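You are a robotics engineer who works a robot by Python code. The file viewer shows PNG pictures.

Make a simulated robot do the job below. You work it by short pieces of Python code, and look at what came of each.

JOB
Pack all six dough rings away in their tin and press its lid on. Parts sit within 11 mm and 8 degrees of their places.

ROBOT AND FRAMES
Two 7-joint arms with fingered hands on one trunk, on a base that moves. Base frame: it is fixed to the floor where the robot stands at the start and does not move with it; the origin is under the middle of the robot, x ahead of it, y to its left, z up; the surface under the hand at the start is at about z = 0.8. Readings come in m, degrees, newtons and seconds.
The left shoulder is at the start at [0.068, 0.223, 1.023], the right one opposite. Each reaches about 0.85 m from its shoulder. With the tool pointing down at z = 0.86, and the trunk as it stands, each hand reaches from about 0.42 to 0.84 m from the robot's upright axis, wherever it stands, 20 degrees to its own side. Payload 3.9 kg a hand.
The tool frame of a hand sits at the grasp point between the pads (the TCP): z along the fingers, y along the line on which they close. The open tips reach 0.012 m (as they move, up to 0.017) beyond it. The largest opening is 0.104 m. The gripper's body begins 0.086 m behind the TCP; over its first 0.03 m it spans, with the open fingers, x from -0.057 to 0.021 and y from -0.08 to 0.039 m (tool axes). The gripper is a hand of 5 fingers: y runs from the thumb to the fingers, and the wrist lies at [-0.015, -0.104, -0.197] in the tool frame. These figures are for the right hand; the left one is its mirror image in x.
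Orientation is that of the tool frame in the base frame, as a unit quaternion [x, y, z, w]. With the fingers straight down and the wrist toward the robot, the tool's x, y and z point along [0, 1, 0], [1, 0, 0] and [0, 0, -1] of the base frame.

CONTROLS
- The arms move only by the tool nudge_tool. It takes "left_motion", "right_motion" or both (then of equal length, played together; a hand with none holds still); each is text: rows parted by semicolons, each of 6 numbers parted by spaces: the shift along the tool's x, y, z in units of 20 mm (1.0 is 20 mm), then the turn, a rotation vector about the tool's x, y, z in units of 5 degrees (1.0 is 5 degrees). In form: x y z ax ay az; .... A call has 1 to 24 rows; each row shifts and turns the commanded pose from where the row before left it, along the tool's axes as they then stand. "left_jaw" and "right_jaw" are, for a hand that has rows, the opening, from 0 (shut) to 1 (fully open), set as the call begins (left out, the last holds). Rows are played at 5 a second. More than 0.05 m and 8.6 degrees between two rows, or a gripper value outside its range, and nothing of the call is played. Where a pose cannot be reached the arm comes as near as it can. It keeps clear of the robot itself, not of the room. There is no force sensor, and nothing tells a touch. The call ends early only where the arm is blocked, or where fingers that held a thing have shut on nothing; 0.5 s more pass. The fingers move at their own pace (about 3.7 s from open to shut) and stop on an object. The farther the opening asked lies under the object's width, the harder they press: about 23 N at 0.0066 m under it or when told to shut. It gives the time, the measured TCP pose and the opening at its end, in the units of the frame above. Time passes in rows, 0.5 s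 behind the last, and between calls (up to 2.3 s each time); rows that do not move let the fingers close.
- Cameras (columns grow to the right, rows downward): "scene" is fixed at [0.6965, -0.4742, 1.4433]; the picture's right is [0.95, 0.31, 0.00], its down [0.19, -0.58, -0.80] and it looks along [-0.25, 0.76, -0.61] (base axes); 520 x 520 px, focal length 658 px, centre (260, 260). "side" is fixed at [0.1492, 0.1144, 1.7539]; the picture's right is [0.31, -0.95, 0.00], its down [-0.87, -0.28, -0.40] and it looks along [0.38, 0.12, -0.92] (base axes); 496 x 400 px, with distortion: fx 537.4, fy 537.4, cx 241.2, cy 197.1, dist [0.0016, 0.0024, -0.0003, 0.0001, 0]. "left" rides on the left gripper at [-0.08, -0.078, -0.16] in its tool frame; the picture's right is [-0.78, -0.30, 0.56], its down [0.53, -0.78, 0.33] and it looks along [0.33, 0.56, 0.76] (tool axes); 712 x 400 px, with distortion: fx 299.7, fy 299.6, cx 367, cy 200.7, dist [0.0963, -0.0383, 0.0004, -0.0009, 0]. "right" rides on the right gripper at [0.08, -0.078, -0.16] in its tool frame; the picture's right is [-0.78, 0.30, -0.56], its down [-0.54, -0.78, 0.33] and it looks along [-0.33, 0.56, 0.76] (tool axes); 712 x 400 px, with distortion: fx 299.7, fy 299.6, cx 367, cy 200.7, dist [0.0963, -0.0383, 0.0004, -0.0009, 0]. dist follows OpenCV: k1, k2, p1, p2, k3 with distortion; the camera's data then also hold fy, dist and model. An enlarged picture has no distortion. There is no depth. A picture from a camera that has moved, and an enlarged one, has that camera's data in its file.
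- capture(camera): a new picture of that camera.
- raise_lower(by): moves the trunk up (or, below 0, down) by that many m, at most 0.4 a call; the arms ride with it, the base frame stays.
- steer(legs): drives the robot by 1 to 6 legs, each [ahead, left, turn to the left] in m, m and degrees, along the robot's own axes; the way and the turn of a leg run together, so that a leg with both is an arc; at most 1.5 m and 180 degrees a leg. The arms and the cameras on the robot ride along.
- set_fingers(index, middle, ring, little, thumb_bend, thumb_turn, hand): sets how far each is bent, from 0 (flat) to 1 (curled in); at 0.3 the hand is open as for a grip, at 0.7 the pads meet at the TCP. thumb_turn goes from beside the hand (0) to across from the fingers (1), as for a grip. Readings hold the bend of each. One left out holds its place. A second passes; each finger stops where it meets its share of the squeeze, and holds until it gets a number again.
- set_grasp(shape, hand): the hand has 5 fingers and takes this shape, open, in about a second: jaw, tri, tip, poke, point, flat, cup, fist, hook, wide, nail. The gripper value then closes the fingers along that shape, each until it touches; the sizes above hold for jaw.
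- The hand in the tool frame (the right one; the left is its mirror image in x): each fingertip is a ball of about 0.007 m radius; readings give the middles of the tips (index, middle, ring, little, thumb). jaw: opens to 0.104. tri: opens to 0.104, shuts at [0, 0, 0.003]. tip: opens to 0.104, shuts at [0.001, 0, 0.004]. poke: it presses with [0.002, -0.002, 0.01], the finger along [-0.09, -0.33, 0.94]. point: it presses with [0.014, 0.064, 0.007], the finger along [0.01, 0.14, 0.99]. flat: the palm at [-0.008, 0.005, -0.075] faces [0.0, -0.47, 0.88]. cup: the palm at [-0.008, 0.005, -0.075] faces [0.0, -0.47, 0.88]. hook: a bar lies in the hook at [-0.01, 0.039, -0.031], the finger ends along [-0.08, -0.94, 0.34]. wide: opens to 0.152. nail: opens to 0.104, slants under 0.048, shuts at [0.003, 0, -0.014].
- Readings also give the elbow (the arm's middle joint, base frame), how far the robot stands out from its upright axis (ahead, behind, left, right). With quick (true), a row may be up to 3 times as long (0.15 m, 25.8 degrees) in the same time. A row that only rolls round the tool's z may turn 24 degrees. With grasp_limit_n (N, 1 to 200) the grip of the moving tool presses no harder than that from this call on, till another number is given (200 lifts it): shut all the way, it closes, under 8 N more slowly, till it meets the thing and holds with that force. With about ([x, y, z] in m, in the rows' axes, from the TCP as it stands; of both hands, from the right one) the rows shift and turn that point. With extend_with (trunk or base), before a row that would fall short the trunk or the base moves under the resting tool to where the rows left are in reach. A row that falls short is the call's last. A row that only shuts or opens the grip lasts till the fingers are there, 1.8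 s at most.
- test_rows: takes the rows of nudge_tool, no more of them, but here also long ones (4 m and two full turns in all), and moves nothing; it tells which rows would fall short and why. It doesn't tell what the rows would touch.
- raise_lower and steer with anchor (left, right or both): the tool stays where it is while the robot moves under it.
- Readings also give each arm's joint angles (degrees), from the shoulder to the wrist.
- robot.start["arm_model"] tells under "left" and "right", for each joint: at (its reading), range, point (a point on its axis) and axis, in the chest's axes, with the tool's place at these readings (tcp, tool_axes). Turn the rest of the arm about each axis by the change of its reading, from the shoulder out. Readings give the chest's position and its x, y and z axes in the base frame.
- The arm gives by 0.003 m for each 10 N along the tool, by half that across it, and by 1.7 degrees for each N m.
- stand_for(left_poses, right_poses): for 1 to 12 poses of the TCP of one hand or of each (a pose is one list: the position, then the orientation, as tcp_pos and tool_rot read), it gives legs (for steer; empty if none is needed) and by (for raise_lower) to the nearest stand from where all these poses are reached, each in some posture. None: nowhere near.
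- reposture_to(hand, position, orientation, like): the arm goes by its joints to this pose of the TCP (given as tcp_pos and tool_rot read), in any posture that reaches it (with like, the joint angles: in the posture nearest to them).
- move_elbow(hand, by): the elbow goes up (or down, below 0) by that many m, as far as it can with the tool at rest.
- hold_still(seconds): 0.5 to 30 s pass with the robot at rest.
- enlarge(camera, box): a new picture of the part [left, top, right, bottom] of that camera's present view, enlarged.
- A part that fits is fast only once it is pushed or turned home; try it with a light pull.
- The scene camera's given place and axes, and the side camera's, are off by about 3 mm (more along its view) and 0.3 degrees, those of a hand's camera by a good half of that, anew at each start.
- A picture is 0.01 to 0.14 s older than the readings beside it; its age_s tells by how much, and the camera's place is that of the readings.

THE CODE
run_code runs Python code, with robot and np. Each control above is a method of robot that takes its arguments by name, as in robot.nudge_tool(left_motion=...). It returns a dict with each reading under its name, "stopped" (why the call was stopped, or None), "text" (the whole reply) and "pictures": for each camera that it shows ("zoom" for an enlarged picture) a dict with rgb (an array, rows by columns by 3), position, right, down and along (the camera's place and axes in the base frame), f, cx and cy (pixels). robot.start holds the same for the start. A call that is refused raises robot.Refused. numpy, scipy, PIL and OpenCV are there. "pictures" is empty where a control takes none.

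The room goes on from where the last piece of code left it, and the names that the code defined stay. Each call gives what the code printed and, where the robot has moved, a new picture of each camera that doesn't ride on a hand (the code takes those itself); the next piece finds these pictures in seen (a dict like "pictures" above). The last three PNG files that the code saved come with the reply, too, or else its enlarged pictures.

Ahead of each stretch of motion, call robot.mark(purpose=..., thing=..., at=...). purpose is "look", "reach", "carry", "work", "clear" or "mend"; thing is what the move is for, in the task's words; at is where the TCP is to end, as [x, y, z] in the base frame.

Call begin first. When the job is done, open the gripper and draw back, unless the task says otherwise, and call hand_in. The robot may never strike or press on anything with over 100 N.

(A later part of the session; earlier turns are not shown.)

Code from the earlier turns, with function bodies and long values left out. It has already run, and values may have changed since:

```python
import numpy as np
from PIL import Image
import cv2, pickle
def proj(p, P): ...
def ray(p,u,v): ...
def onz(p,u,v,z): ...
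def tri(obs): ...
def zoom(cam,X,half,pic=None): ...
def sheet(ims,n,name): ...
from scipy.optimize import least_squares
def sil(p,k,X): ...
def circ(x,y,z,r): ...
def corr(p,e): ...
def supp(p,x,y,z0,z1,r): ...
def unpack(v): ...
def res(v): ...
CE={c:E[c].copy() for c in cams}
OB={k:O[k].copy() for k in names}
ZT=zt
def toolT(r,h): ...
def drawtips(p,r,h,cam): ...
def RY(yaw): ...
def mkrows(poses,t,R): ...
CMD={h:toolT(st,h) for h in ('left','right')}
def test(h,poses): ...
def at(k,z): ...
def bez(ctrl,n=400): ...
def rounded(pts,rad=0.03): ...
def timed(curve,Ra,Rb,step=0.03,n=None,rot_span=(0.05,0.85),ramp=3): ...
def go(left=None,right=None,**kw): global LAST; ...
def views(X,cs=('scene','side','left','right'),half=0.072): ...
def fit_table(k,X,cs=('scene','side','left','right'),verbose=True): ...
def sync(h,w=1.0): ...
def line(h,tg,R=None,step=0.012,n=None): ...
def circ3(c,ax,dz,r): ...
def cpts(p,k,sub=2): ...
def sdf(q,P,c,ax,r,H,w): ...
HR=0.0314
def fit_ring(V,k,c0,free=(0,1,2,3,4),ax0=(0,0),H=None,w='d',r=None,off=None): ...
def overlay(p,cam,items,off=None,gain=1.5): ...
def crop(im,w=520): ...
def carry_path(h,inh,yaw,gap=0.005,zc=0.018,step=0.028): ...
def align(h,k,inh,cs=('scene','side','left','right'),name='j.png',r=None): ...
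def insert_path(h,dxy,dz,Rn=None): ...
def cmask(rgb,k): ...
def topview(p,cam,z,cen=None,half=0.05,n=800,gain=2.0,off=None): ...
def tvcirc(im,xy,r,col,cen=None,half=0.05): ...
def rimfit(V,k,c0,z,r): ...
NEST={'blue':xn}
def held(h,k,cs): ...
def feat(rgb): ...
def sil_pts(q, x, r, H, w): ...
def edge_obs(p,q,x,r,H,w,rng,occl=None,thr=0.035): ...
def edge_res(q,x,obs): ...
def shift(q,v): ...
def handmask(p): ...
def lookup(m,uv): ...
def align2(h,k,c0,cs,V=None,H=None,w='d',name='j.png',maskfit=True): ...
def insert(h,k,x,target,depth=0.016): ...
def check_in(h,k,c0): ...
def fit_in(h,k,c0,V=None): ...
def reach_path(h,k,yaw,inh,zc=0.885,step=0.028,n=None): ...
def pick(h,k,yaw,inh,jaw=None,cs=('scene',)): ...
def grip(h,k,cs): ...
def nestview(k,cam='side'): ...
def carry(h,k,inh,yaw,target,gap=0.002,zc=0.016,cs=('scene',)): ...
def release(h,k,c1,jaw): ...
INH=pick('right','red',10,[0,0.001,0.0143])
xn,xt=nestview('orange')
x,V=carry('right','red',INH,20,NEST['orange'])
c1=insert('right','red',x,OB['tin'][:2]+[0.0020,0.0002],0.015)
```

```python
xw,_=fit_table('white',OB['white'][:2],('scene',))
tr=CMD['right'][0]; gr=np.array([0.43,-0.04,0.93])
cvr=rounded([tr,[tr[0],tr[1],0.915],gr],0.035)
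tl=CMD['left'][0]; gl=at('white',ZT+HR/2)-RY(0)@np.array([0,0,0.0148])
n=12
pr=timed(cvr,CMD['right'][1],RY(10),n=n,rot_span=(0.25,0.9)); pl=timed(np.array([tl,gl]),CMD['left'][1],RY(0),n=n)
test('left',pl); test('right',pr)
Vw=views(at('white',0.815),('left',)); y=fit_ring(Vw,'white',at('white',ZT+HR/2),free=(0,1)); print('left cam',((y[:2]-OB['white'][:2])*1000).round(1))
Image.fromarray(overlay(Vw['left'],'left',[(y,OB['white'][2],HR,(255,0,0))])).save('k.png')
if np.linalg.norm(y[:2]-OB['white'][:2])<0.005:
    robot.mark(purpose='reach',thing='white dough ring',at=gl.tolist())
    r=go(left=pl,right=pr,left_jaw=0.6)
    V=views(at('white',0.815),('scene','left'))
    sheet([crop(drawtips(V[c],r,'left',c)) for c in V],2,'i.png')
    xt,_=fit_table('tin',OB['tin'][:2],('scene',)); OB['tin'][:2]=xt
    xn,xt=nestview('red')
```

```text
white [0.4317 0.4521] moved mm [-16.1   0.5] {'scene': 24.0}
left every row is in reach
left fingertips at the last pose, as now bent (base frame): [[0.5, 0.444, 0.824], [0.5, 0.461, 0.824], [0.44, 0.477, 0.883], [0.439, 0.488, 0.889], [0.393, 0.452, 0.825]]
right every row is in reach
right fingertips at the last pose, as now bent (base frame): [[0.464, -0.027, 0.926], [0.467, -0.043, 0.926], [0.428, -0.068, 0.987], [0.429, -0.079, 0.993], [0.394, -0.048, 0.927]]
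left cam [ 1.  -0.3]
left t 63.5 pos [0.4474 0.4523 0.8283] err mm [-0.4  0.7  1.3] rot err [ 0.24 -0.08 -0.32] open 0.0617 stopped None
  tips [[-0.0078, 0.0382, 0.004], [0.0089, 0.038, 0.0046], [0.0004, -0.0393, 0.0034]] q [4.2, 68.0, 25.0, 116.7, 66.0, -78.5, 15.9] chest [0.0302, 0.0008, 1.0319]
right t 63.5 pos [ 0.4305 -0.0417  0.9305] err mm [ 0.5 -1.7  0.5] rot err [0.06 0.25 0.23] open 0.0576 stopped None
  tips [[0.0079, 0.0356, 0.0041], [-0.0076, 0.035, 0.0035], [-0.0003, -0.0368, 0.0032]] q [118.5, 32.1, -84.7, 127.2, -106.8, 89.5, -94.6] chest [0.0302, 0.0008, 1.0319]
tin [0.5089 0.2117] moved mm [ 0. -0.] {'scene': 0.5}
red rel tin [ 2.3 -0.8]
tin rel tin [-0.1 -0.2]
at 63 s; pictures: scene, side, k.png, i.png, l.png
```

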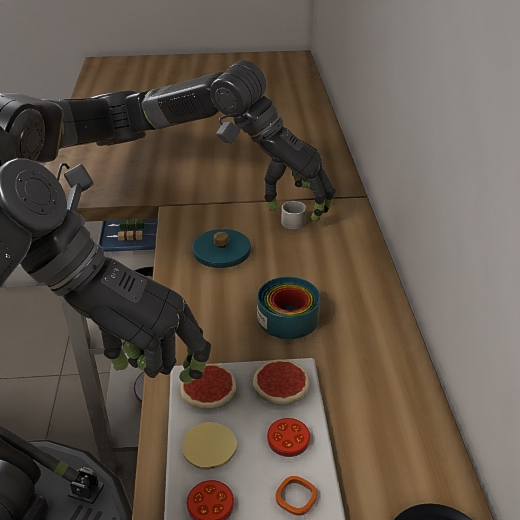

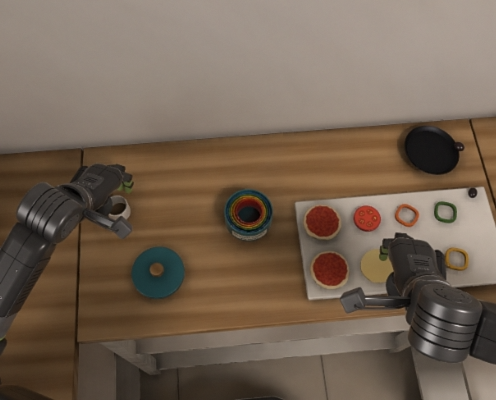

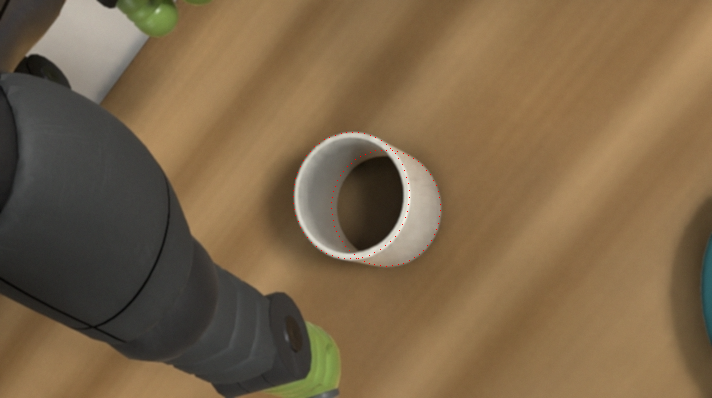

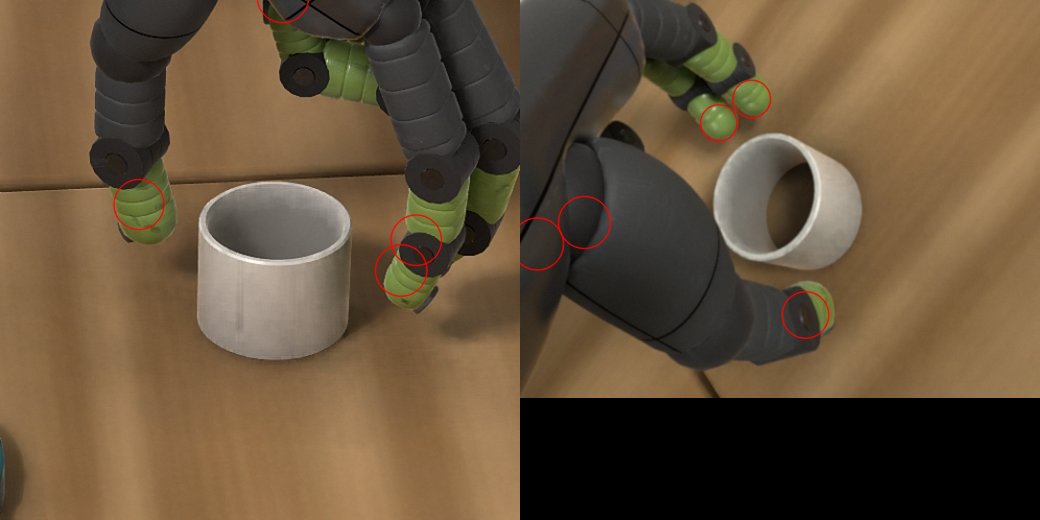

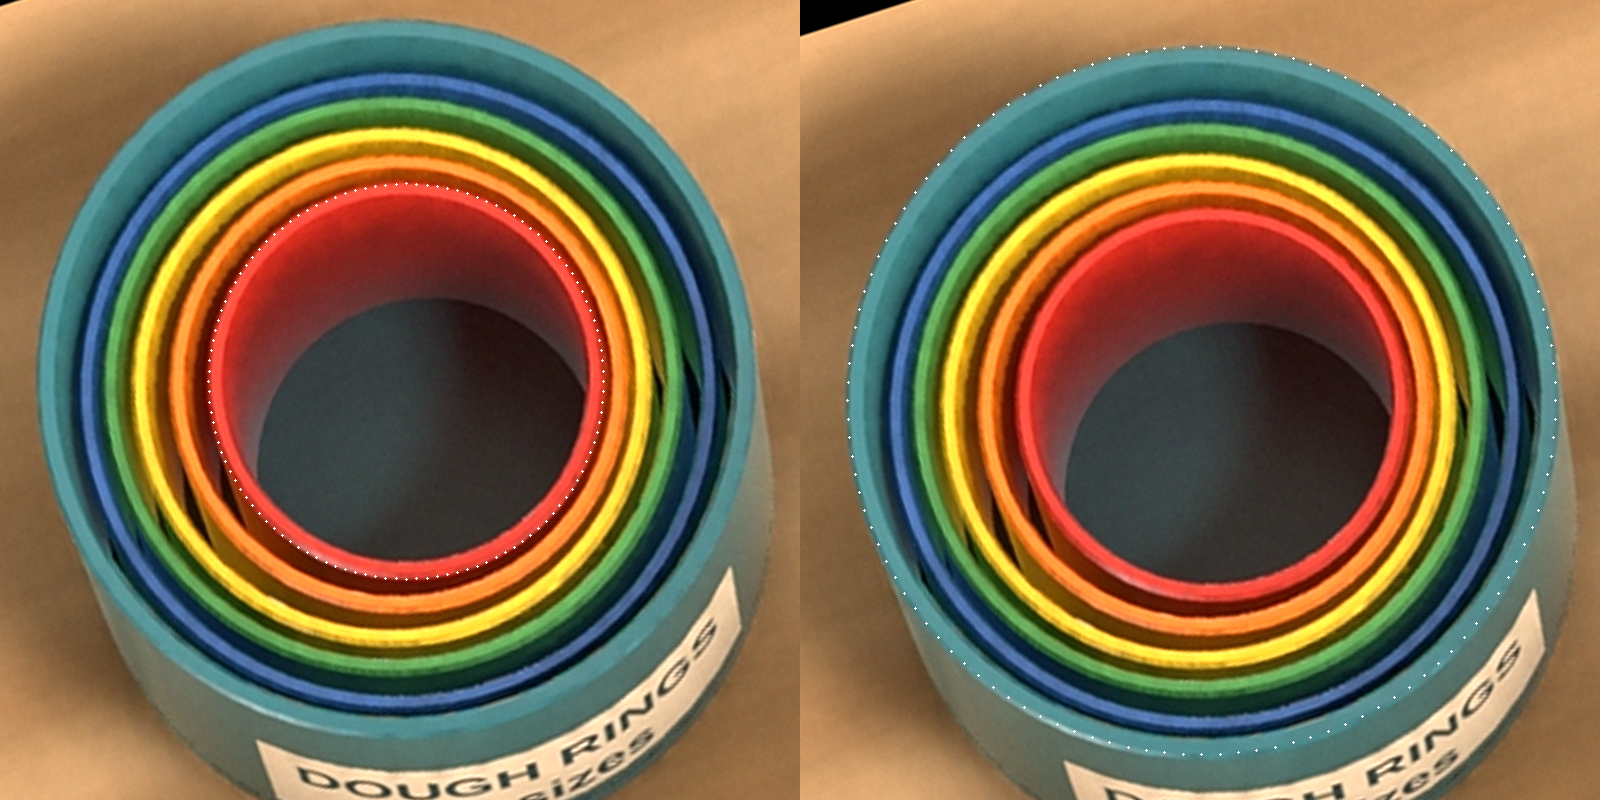

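```python
NEST['red']=OB['tin'][:2]+[0.0023,-0.0008]
_cm2=cmask
def cmask(rgb,k):
    if k=='white':
        f=cv2.GaussianBlur(rgb,(0,0),0.8).astype(float); R,G,B=f[...,0],f[...,1],f[...,2]
        return (B>R*0.68)&(R+G+B>175)&(B<R*1.1)&(G<R*1.1)&(G>R*0.75)
    return _cm2(rgb,k)
r=go(left=[CMD['left']],left_jaw=0.0,grasp_limit_n=8)
INH=held('left','white',('scene','left'))
if 0.03<r['left_opening']<0.045 and np.linalg.norm(INH[:2])<0.005:
    x,V=carry('left','white',INH,-15,NEST['red'],cs=('scene','right'))
```

```text
left t 65.4 pos [0.4474 0.4523 0.8284] err mm [-0.4  0.7  1.4] rot err [ 0.24 -0.08 -0.32] open 0.0355 stopped None
  tips [[-0.0083, 0.024, 0.0041], [0.009, 0.0228, 0.0036], [-0.0003, -0.0271, 0.0031]] q [4.2, 68.0, 25.1, 116.7, 65.9, -78.5, 15.9] chest [0.0302, 0.0008, 1.0319]
white moved [ 1.1 -0.3] rel cmd [-0.0003  0.0011  0.0148] hand cam [-0.0032  0.0003  0.0131] tilt [-0.   0.5]
left every row is in reach
left fingertips at the last pose, as now bent (base frame): [[0.53, 0.197, 0.867], [0.534, 0.214, 0.867], [0.509, 0.238, 0.931], [0.511, 0.248, 0.937], [0.483, 0.219, 0.868]]
left t 69.4 pos [0.5108 0.2127 0.87  ] err mm [ 0.6  1.3 -1. ] rot err [0.18 0.14 0.21] open 0.0354 stopped None
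  tips [[-0.0083, 0.024, 0.0041], [0.009, 0.0228, 0.0036], [-0.0003, -0.0271, 0.0031]] q [-26.2, 133.8, 32.7, 120.6, 78.2, -37.0, 60.2] chest [0.0315, 0.0008, 1.0314]
tin px offsets {'scene': array([ 0.3, -0.2]), 'right': array([-3.4,  0.7]), 'left': array([ 3. , -1.4])} res {'scene': 1.02, 'right': 1.67, 'left': 0.76}
white rel tin mm [ 2.3 -1.7] bottom over rim -0.5 tilt [0.7 0.3] rel cmd [-0.0012  0.0013  0.0173]
   scene [ 2.7 -1.4]
   right [ 2.4 -0.9]
   left [ 2.1 -2.2]
at 69 s; pictures: scene, side, i.png, j.png
```

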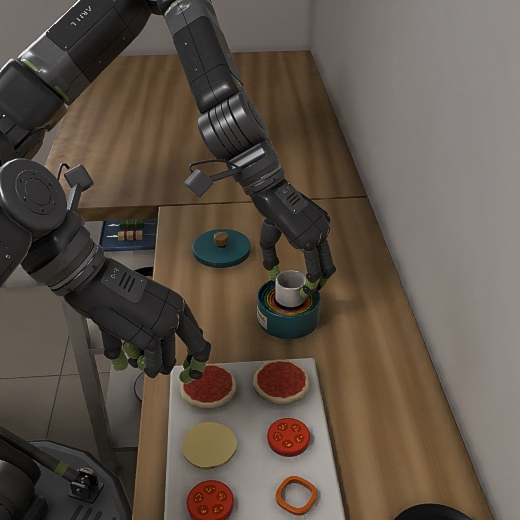

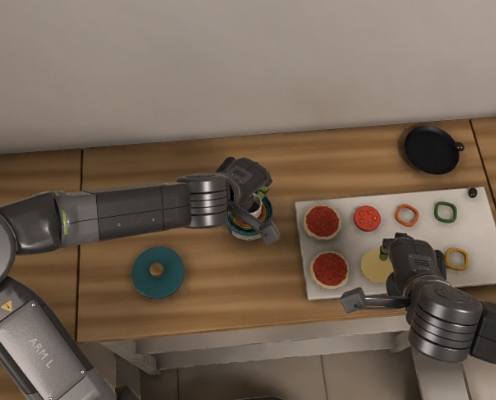

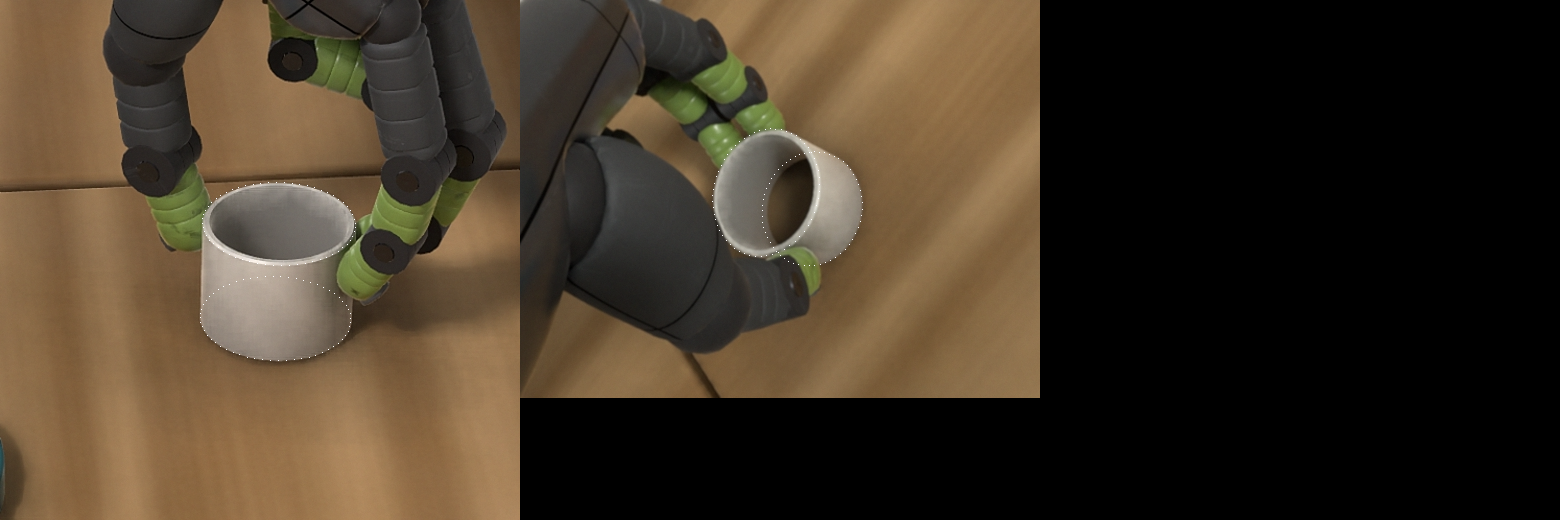

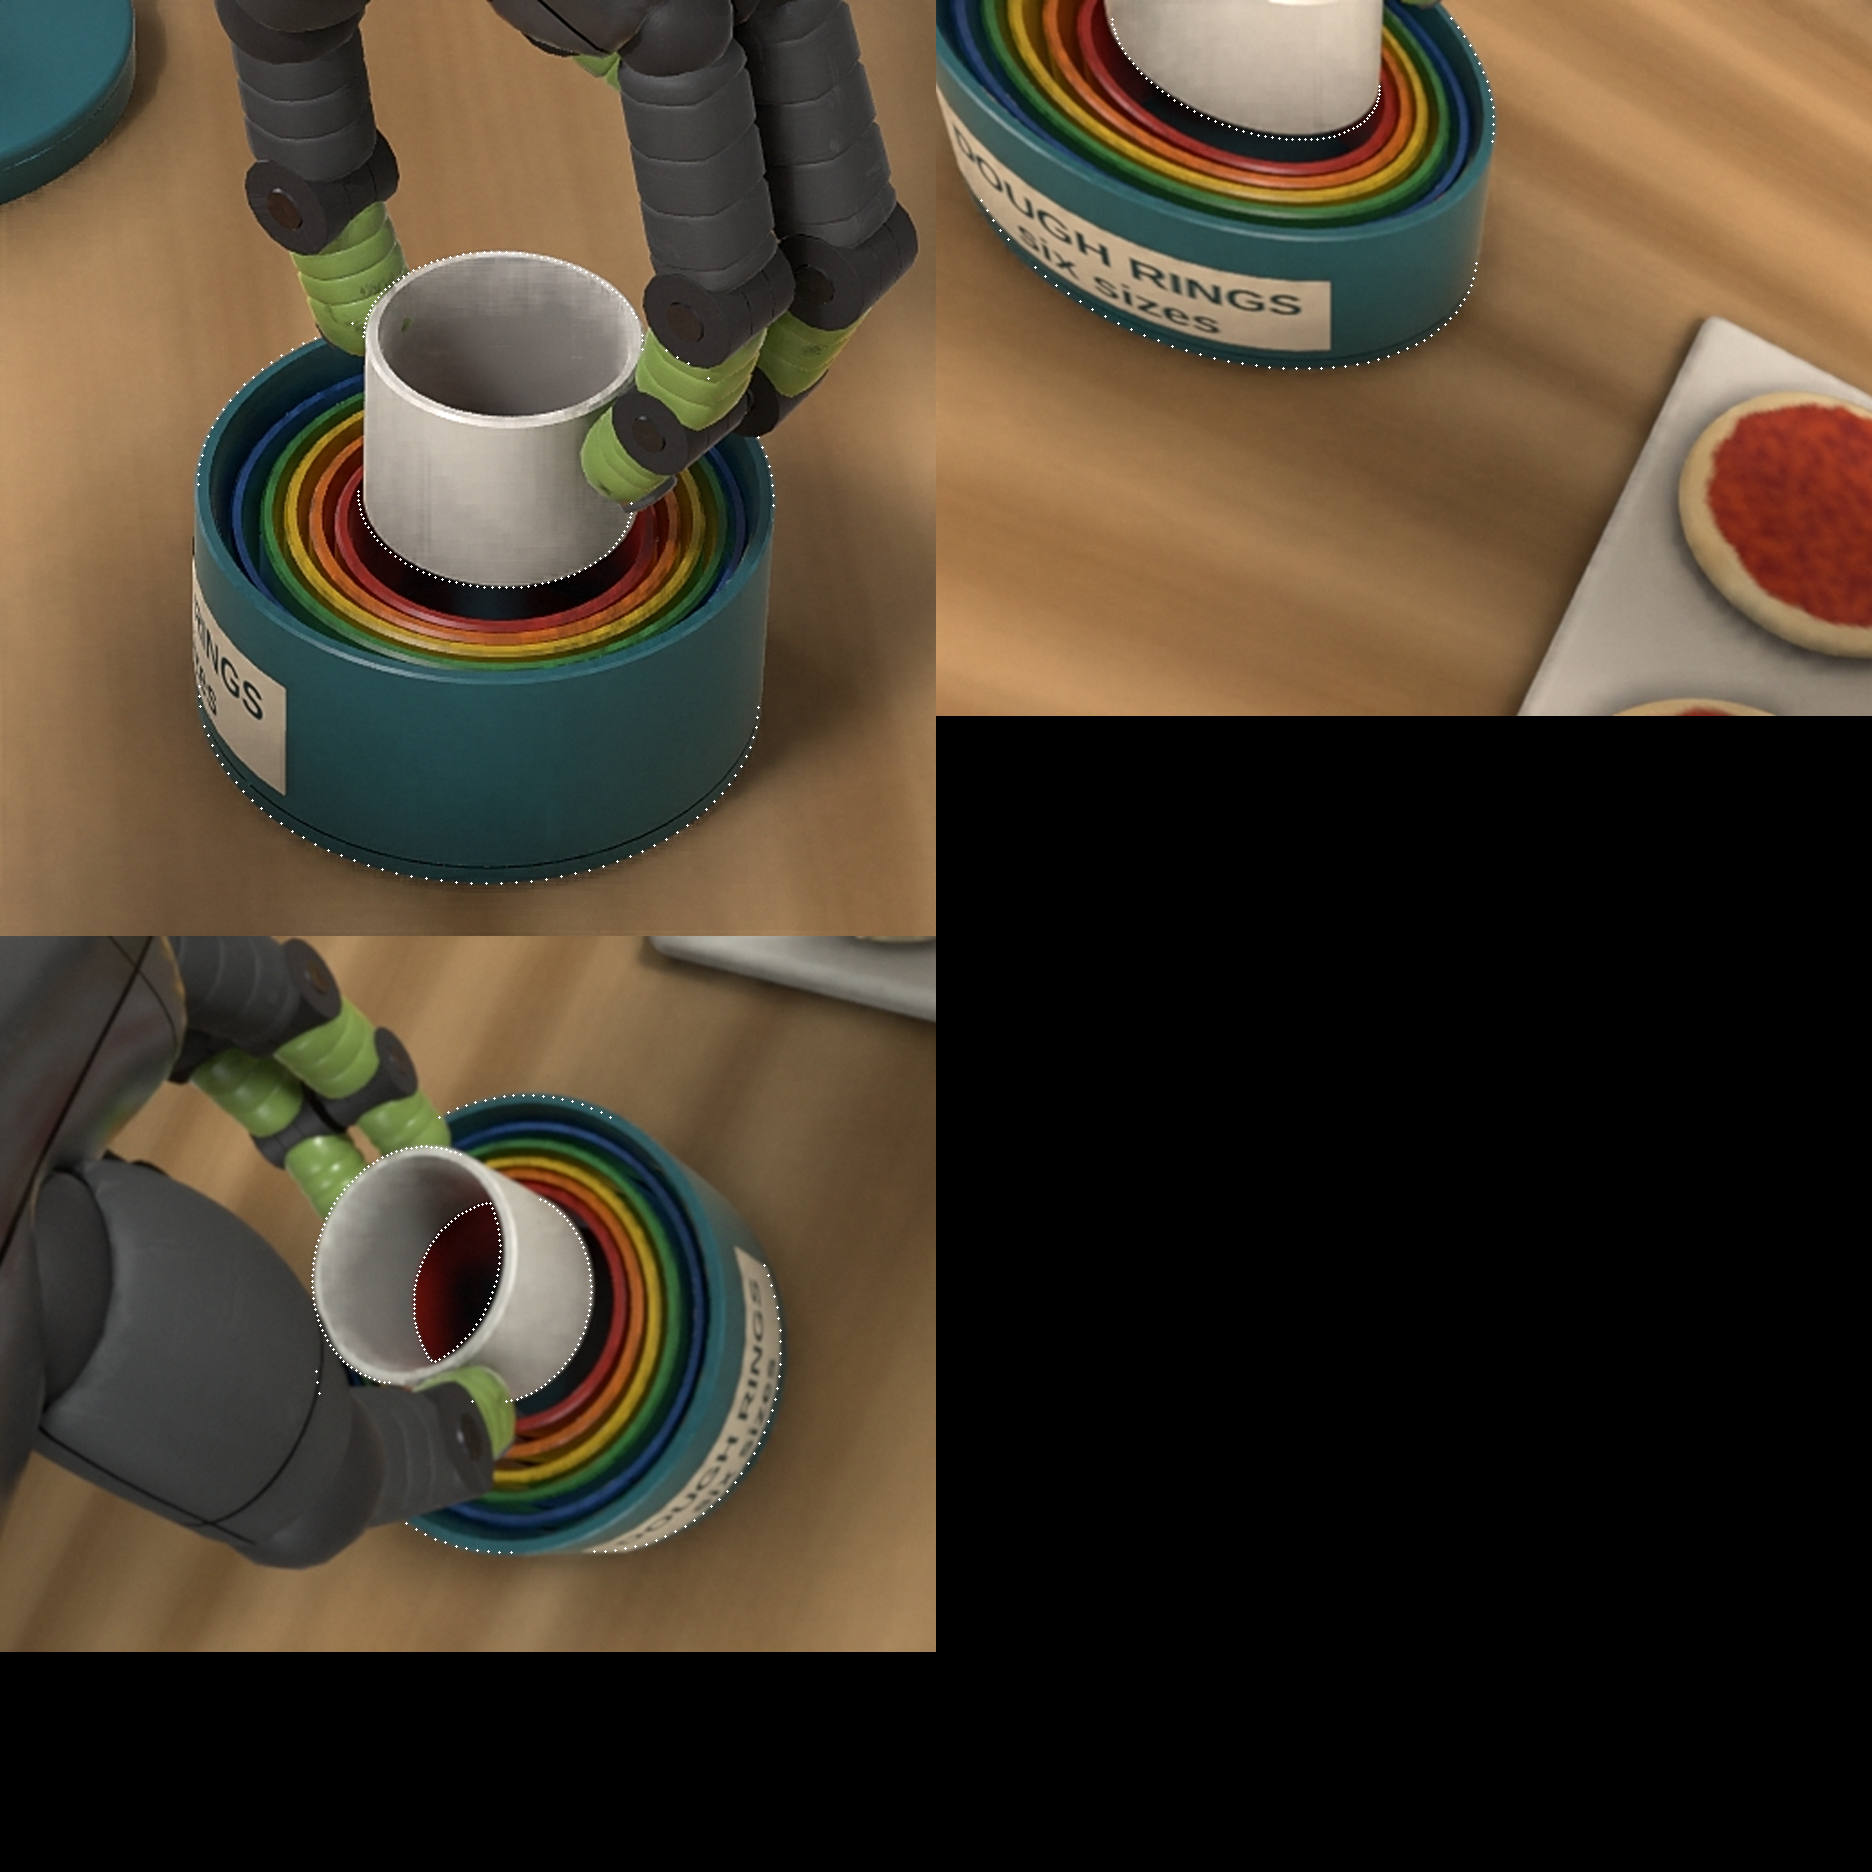

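```python
c1=insert('left','white',x,OB['tin'][:2]+[0.0021,-0.0009],0.017)
release('left','white',c1,0.46)
for yaw in (-15,-25,-35): 
    test('left',[(at('tin',0.89),RY(-15)),(at('lid',0.89),RY(yaw)),(at('lid',0.822),RY(yaw))])
```

```text
shift [-0.1  0.9] down 16.5
left t 70.8 pos [0.5076 0.2118 0.8532] err mm [-2.6 -0.5 -1.3] rot err [0.18 0.14 0.21] open 0.0354 stopped None
  tips [[-0.0083, 0.024, 0.0041], [0.009, 0.0228, 0.0036], [-0.0003, -0.0271, 0.0031]] q [-28.0, 133.5, 32.2, 121.3, 73.9, -36.3, 63.3] chest [0.0316, 0.0008, 1.0314]
white vs expected mm [-1.8  2.6  0. ] tilt [-0.9  0.1]
left every row is in reach
left fingertips at the last pose, as now bent (base frame): [[0.378, 0.322, 0.818], [0.381, 0.339, 0.818], [0.359, 0.362, 0.887], [0.361, 0.374, 0.893], [0.331, 0.344, 0.819]]
left every row is in reach
left fingertips at the last pose, as now bent (base frame): [[0.375, 0.318, 0.818], [0.382, 0.335, 0.818], [0.364, 0.361, 0.887], [0.367, 0.373, 0.893], [0.332, 0.348, 0.819]]
left every row is in reach
left fingertips at the last pose, as now bent (base frame): [[0.371, 0.316, 0.818], [0.381, 0.331, 0.818], [0.368, 0.359, 0.887], [0.373, 0.37, 0.893], [0.335, 0.352, 0.819]]
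at 71 s; pictures: scene, side, k.png
```

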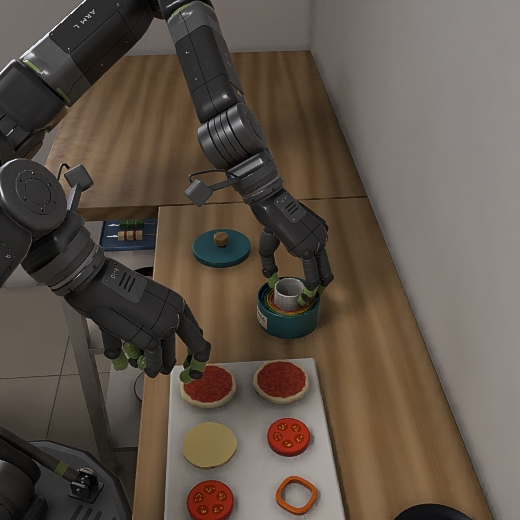

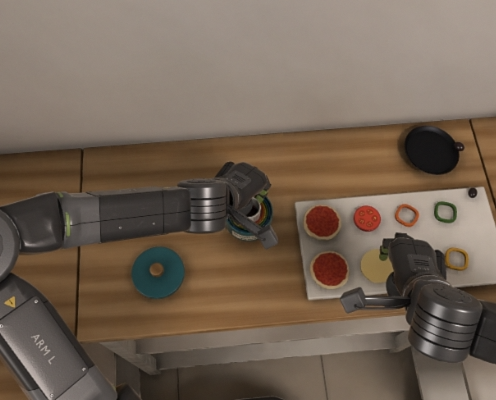

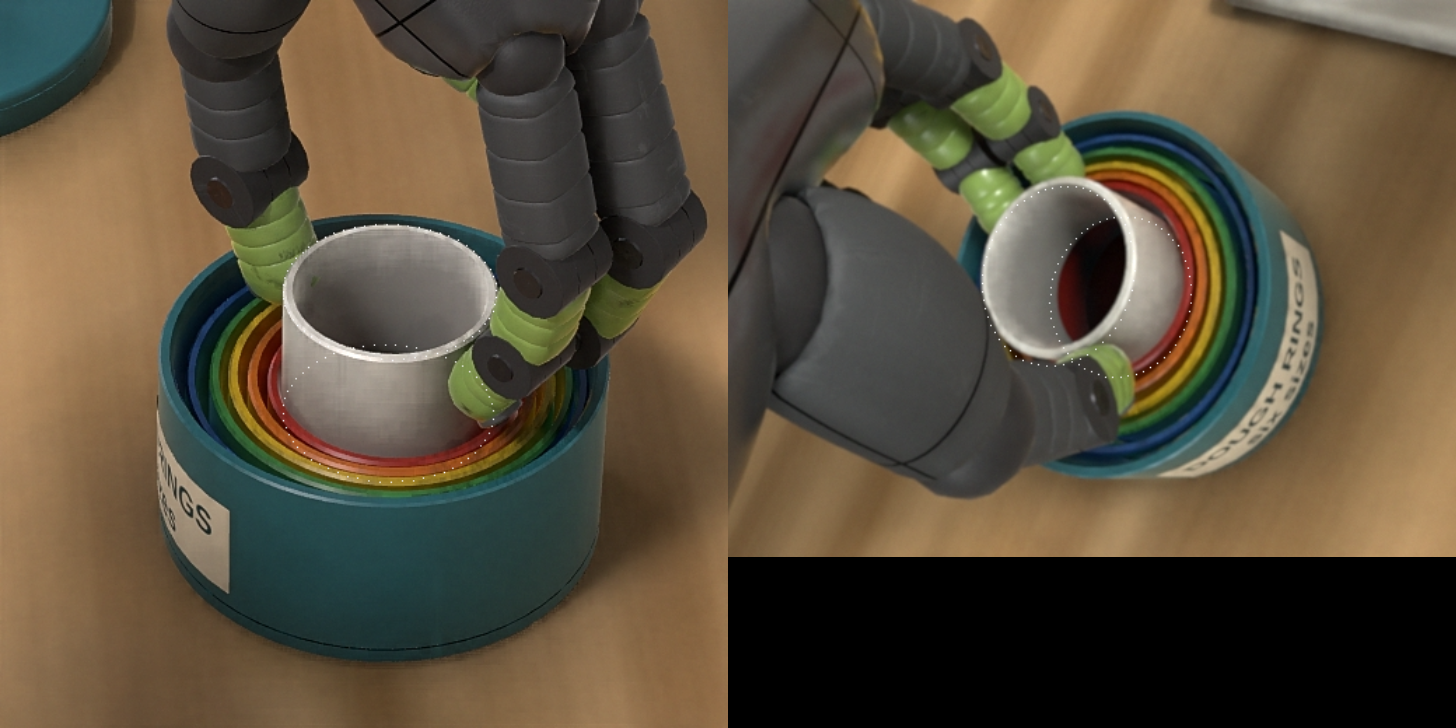

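```python
robot.mark(purpose='clear',thing='white dough ring',at=CMD['left'][0].tolist())
r=go(left=[CMD['left']],left_jaw=0.46)
V=views(at('tin',0.83),('scene','left')); sheet([crop(cv2.resize(overlay(V[c],c,[]),None,fx=1.4,fy=1.4),728) for c in V],2,'k.png')
Vl=views(at('lid',0.81),('scene','side'),half=0.06); Q={c:corr(Vl[c],CE[c]) for c in Vl}
def fit_cyl(V,x,r,H,fixbottom=None):
    Q={c:corr(V[c],CE[c]) for c in V}; v=np.r_[x[:3],r,H]
    for rng in (7,4,2.5):
        O_={c:edge_obs(V[c],Q[c],np.r_[v[:3],0,0],v[3],v[4],None,rng) for c in V}
        def f(w):
            out=[edge_res(Q[c],np.r_[w[:3],0,0],[(np.sign(dz)*w[4]/2,w[3],ok,E_,N) for dz,rr,ok,E_,N in O_[c]]) for c in V]
            return np.concatenate(out)
        v=least_squares(f,v,loss='soft_l1',f_scale=0.7,x_scale=1e-3).x
    return v
vl=fit_cyl(Vl,at('lid',ZT+0.005),0.0478,0.010); print('lid',vl.round(4),'bottom',vl[2]-vl[4]/2-ZT)
vk=fit_cyl(Vl,at('lid',ZT+0.0245),0.012,0.011); print('knob',vk.round(4),'from',vk[2]-vk[4]/2-ZT,'to',vk[2]+vk[4]/2-ZT)
sheet([cv2.resize(overlay(Vl[c],c,[(np.r_[vl[:3],0,0],vl[3],vl[4],(255,255,255)),(np.r_[vk[:3],0,0],vk[3],vk[4],(255,255,255))]),None,fx=1.7,fy=1.7) for c in Vl],2,'l.png')
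```

```text
left t 72.4 pos [0.5076 0.2119 0.8534] err mm [-2.6 -0.4 -1.1] rot err [0.18 0.14 0.21] open 0.0473 stopped None
  tips [[-0.0089, 0.0294, 0.0034], [0.0089, 0.0308, 0.004], [-0.0008, -0.0313, 0.0035]] q [-28.0, 133.4, 32.2, 121.3, 73.9, -36.3, 63.2] chest [0.0315, 0.0008, 1.0314]
lid [0.3577 0.3363 0.8011 0.0477 0.0099] bottom -0.0003216470378292202
knob [0.3577 0.3362 0.8192 0.012  0.0106] from 0.01738304780040678 to 0.027995200922696584
at 72 s; pictures: scene, side, k.png, l.png
```

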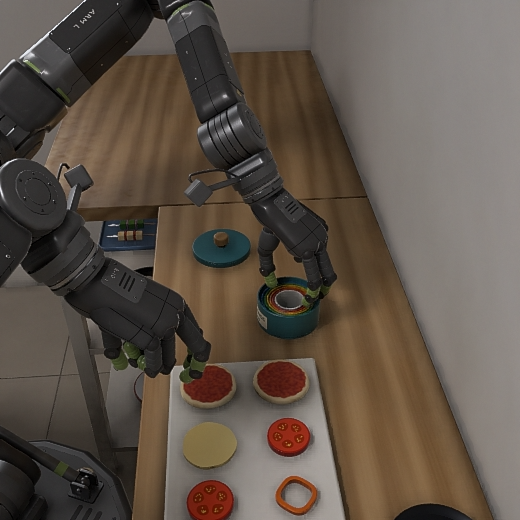

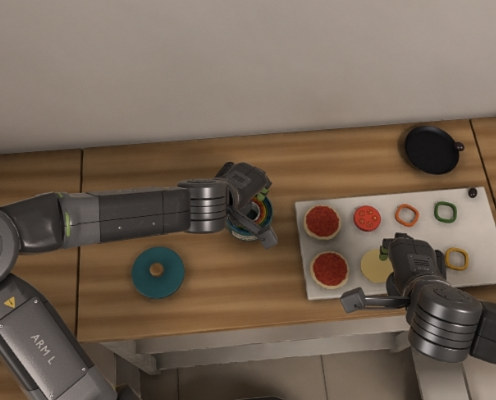

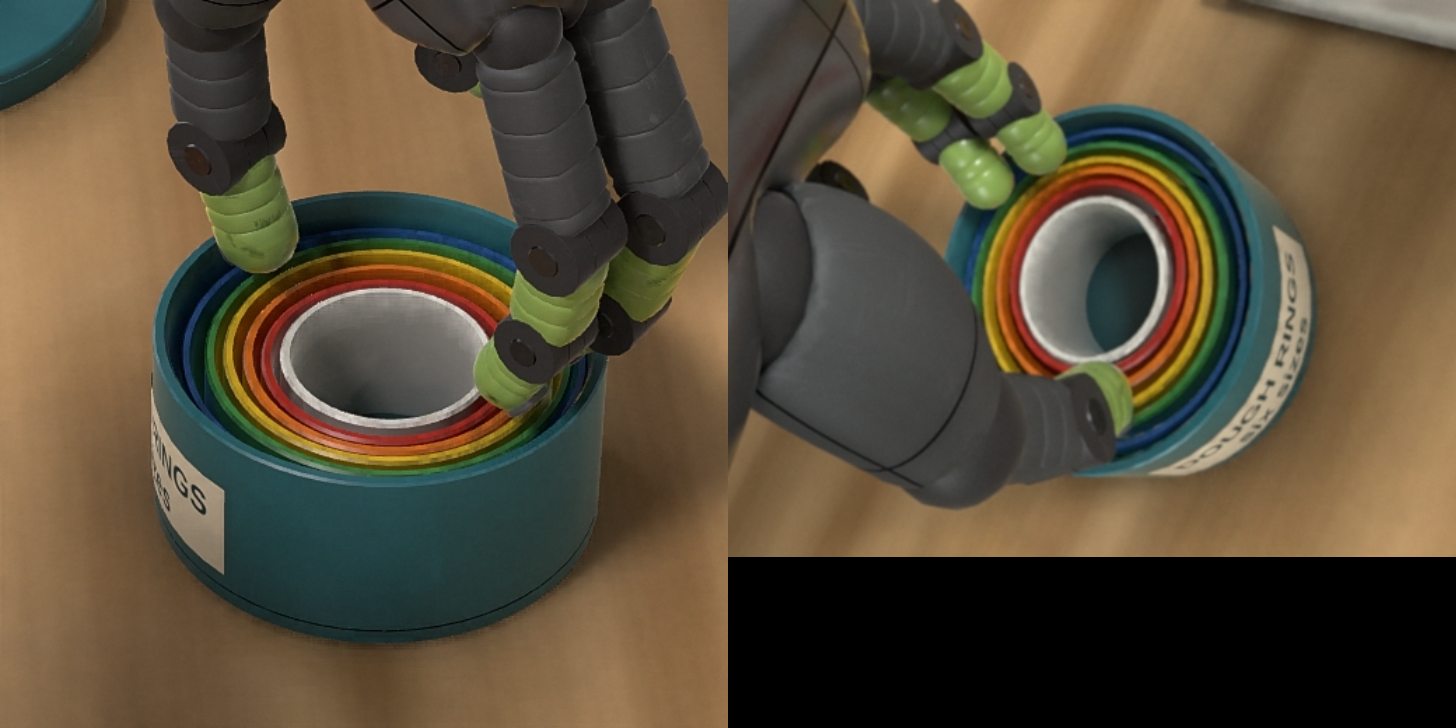

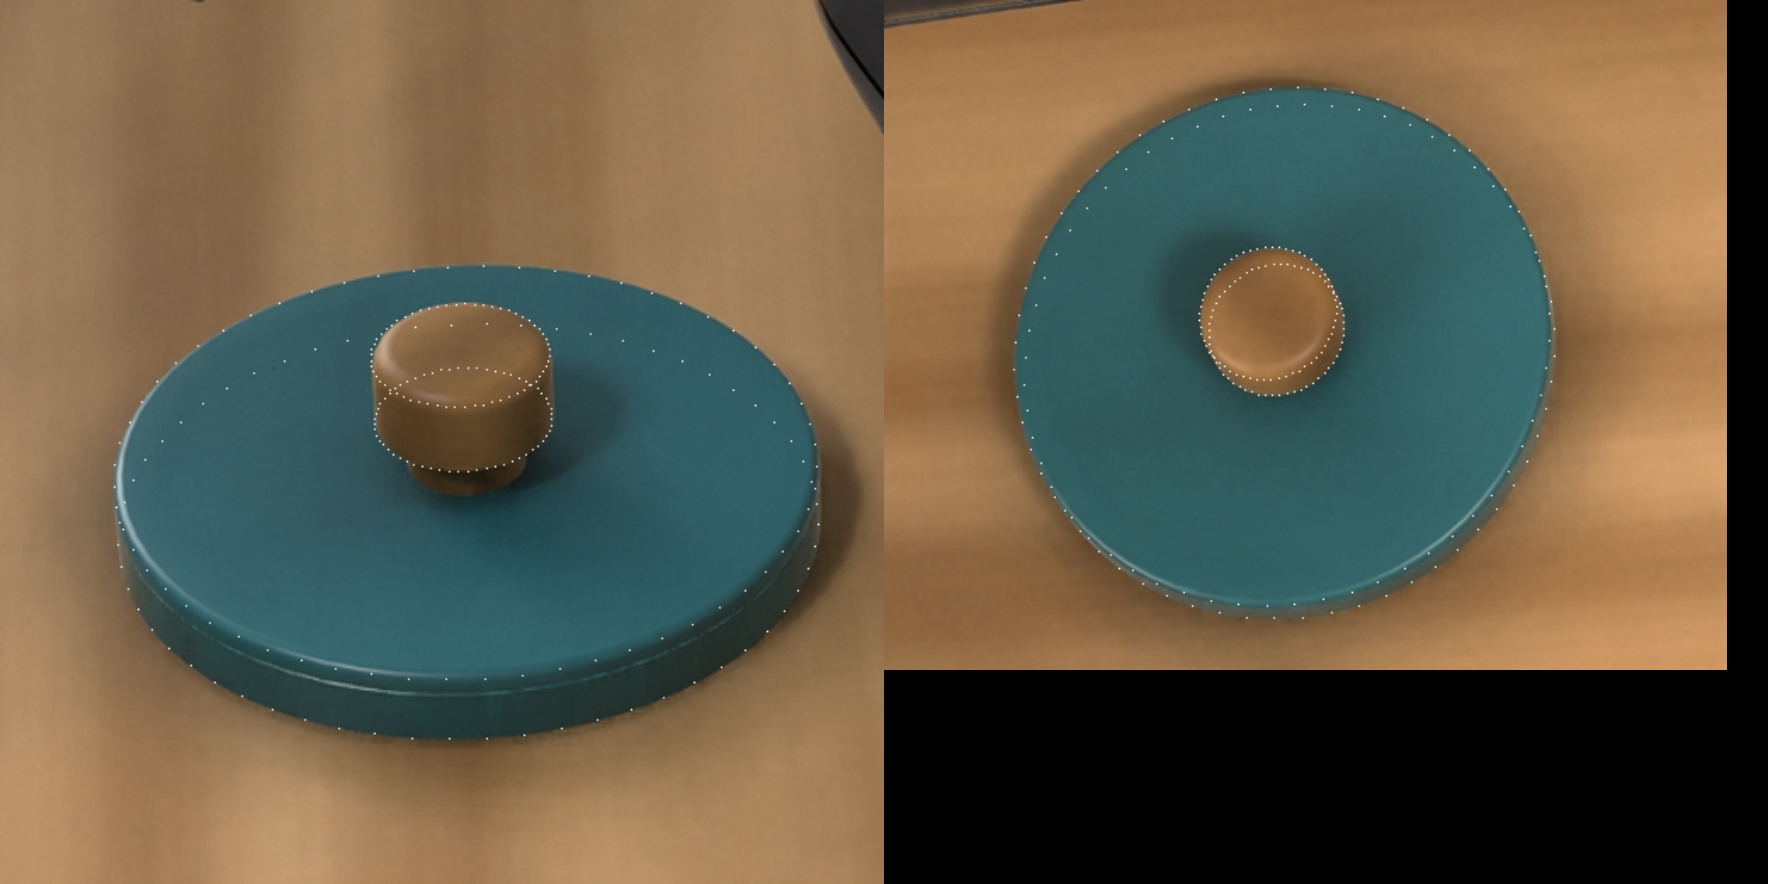

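```python
OB['lid'][:]=[0.3577,0.3363,0.0477]; HL=0.0099
Rn=RY(-28); tg=at('lid',0.8255)-Rn@np.array([0.0,0.0005,0]); t0=CMD['left'][0]
cv=rounded([t0,[t0[0],t0[1],0.885],[tg[0],tg[1],0.88],tg],[0.02,0.028])
poses=timed(cv,CMD['left'][1],Rn,step=0.026,rot_span=(0.1,0.7)); test('left',poses)
robot.mark(purpose='reach',thing='lid of the tin',at=tg.tolist())
r=go(left=poses)
V=views(at('lid',0.812),('scene','left'))
y=fit_ring({'left':V['left']},'lid',at('lid',ZT+0.005),free=(0,1,2),H=HL,w=None); t,R=toolT(r,'left'); print('lid in tool',(R.T@(y[:3]-t)).round(4),'by reading',(R.T@(at('lid',ZT+0.0046)-t)).round(4))
sheet([crop(cv2.resize(drawtips(V[c],r,'left',c),None,fx=1.6,fy=1.6),832) for c in V],2,'i.png')
xt,_=fit_table('tin',OB['tin'][:2],('scene',)); OB['tin'][:2]=xt
xn,xt=nestview('white')
```

```text
left every row is in reach
left fingertips at the last pose, as now bent (base frame): [[0.379, 0.315, 0.822], [0.388, 0.33, 0.822], [0.363, 0.362, 0.882], [0.366, 0.372, 0.888], [0.328, 0.352, 0.823]]
left t 75.7 pos [0.3557 0.3376 0.8381] err mm [-1.6  1.1 12.6] rot err [ 0.67  0.   -0.51] open 0.0473 stopped stopped in row 14 (left hand): the arm was blocked; the commanded pose is now the measured one
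  tips [[-0.0089, 0.0294, 0.0034], [0.0089, 0.0308, 0.004], [-0.0008, -0.0313, 0.0035]] q [-1.8, 58.8, 36.4, 137.3, 79.7, -88.5, 1.7] chest [0.0305, -0.0017, 1.031]
time_s: 75.7
left_tcp_pos: [0.3557, 0.3376, 0.8381]
left_tool_rot: [0.859, 0.511, 0.003, -0.005]
left_opening: 0.0473
left_shape: tri
left_bend: [0.52, 0.52, 0.95, 0.96, 0.52, 1.0]
left_fingertips: [[-0.0089, 0.0294, 0.0034], [0.0089, 0.0308, 0.004], [0.0249, -0.0082, -0.0557], [0.036, -0.0077, -0.0619], [-0.0008, -0.0313, 0.0035]]
left_joint angles: [-1.8, 58.8, 36.4, 137.3, 79.7, -88.5, 1.7]
left_elbow: [0.0461, 0.5104, 0.8685]
right_tcp_pos: [0.4289, -0.0444, 0.9302]
right_tool_rot: [0.641, 0.767, 0.0, -0.003]
right_opening: 0.0576
right_shape: tri
right_bend: [0.48, 0.48, 0.95, 0.96, 0.48, 1.0]
right_fingertips: [[0.0079, 0.0356, 0.0041], [-0.0076, 0.035, 0.0035], [-0.0246, -0.0073, -0.0563], [-0.0364, -0.0081, -0.062], [-0.0003, -0.0368, 0.0032]]
right_joint angles: [118.6, 31.9, -84.6, 127.2, -106.8, 89.6, -94.5]
right_elbow: [0.3429, -0.3791, 1.1067]
left joints allow a turn about the tool's z of: [200.0, -20.0]
trunk travel left (down, up): [-0.152, 0.239]
robot x, y, heading: [-0.0, -0.0007, 0.1]
stands out: [0.5, 0.432, 0.586, 0.443]
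chest position: [0.0305, -0.0017, 1.031]
chest axes: [[0.9788, -0.001, -0.2047], [0.0011, 1.0, 0.0005], [0.2047, -0.0007, 0.9788]]
stopped in row 14 (left hand): the arm was blocked; the commanded pose is now the measured one
lid in tool [-0.0019  0.0041  0.0374] by reading [-0.0006  0.0026  0.037 ]
tin [0.5089 0.2117] moved mm [-0.  0.] {'scene': 0.6}
white rel tin [1.5 0.2]
tin rel tin [-0.1 -0.2]
at 76 s; pictures: scene, side, i.png, l.png
```

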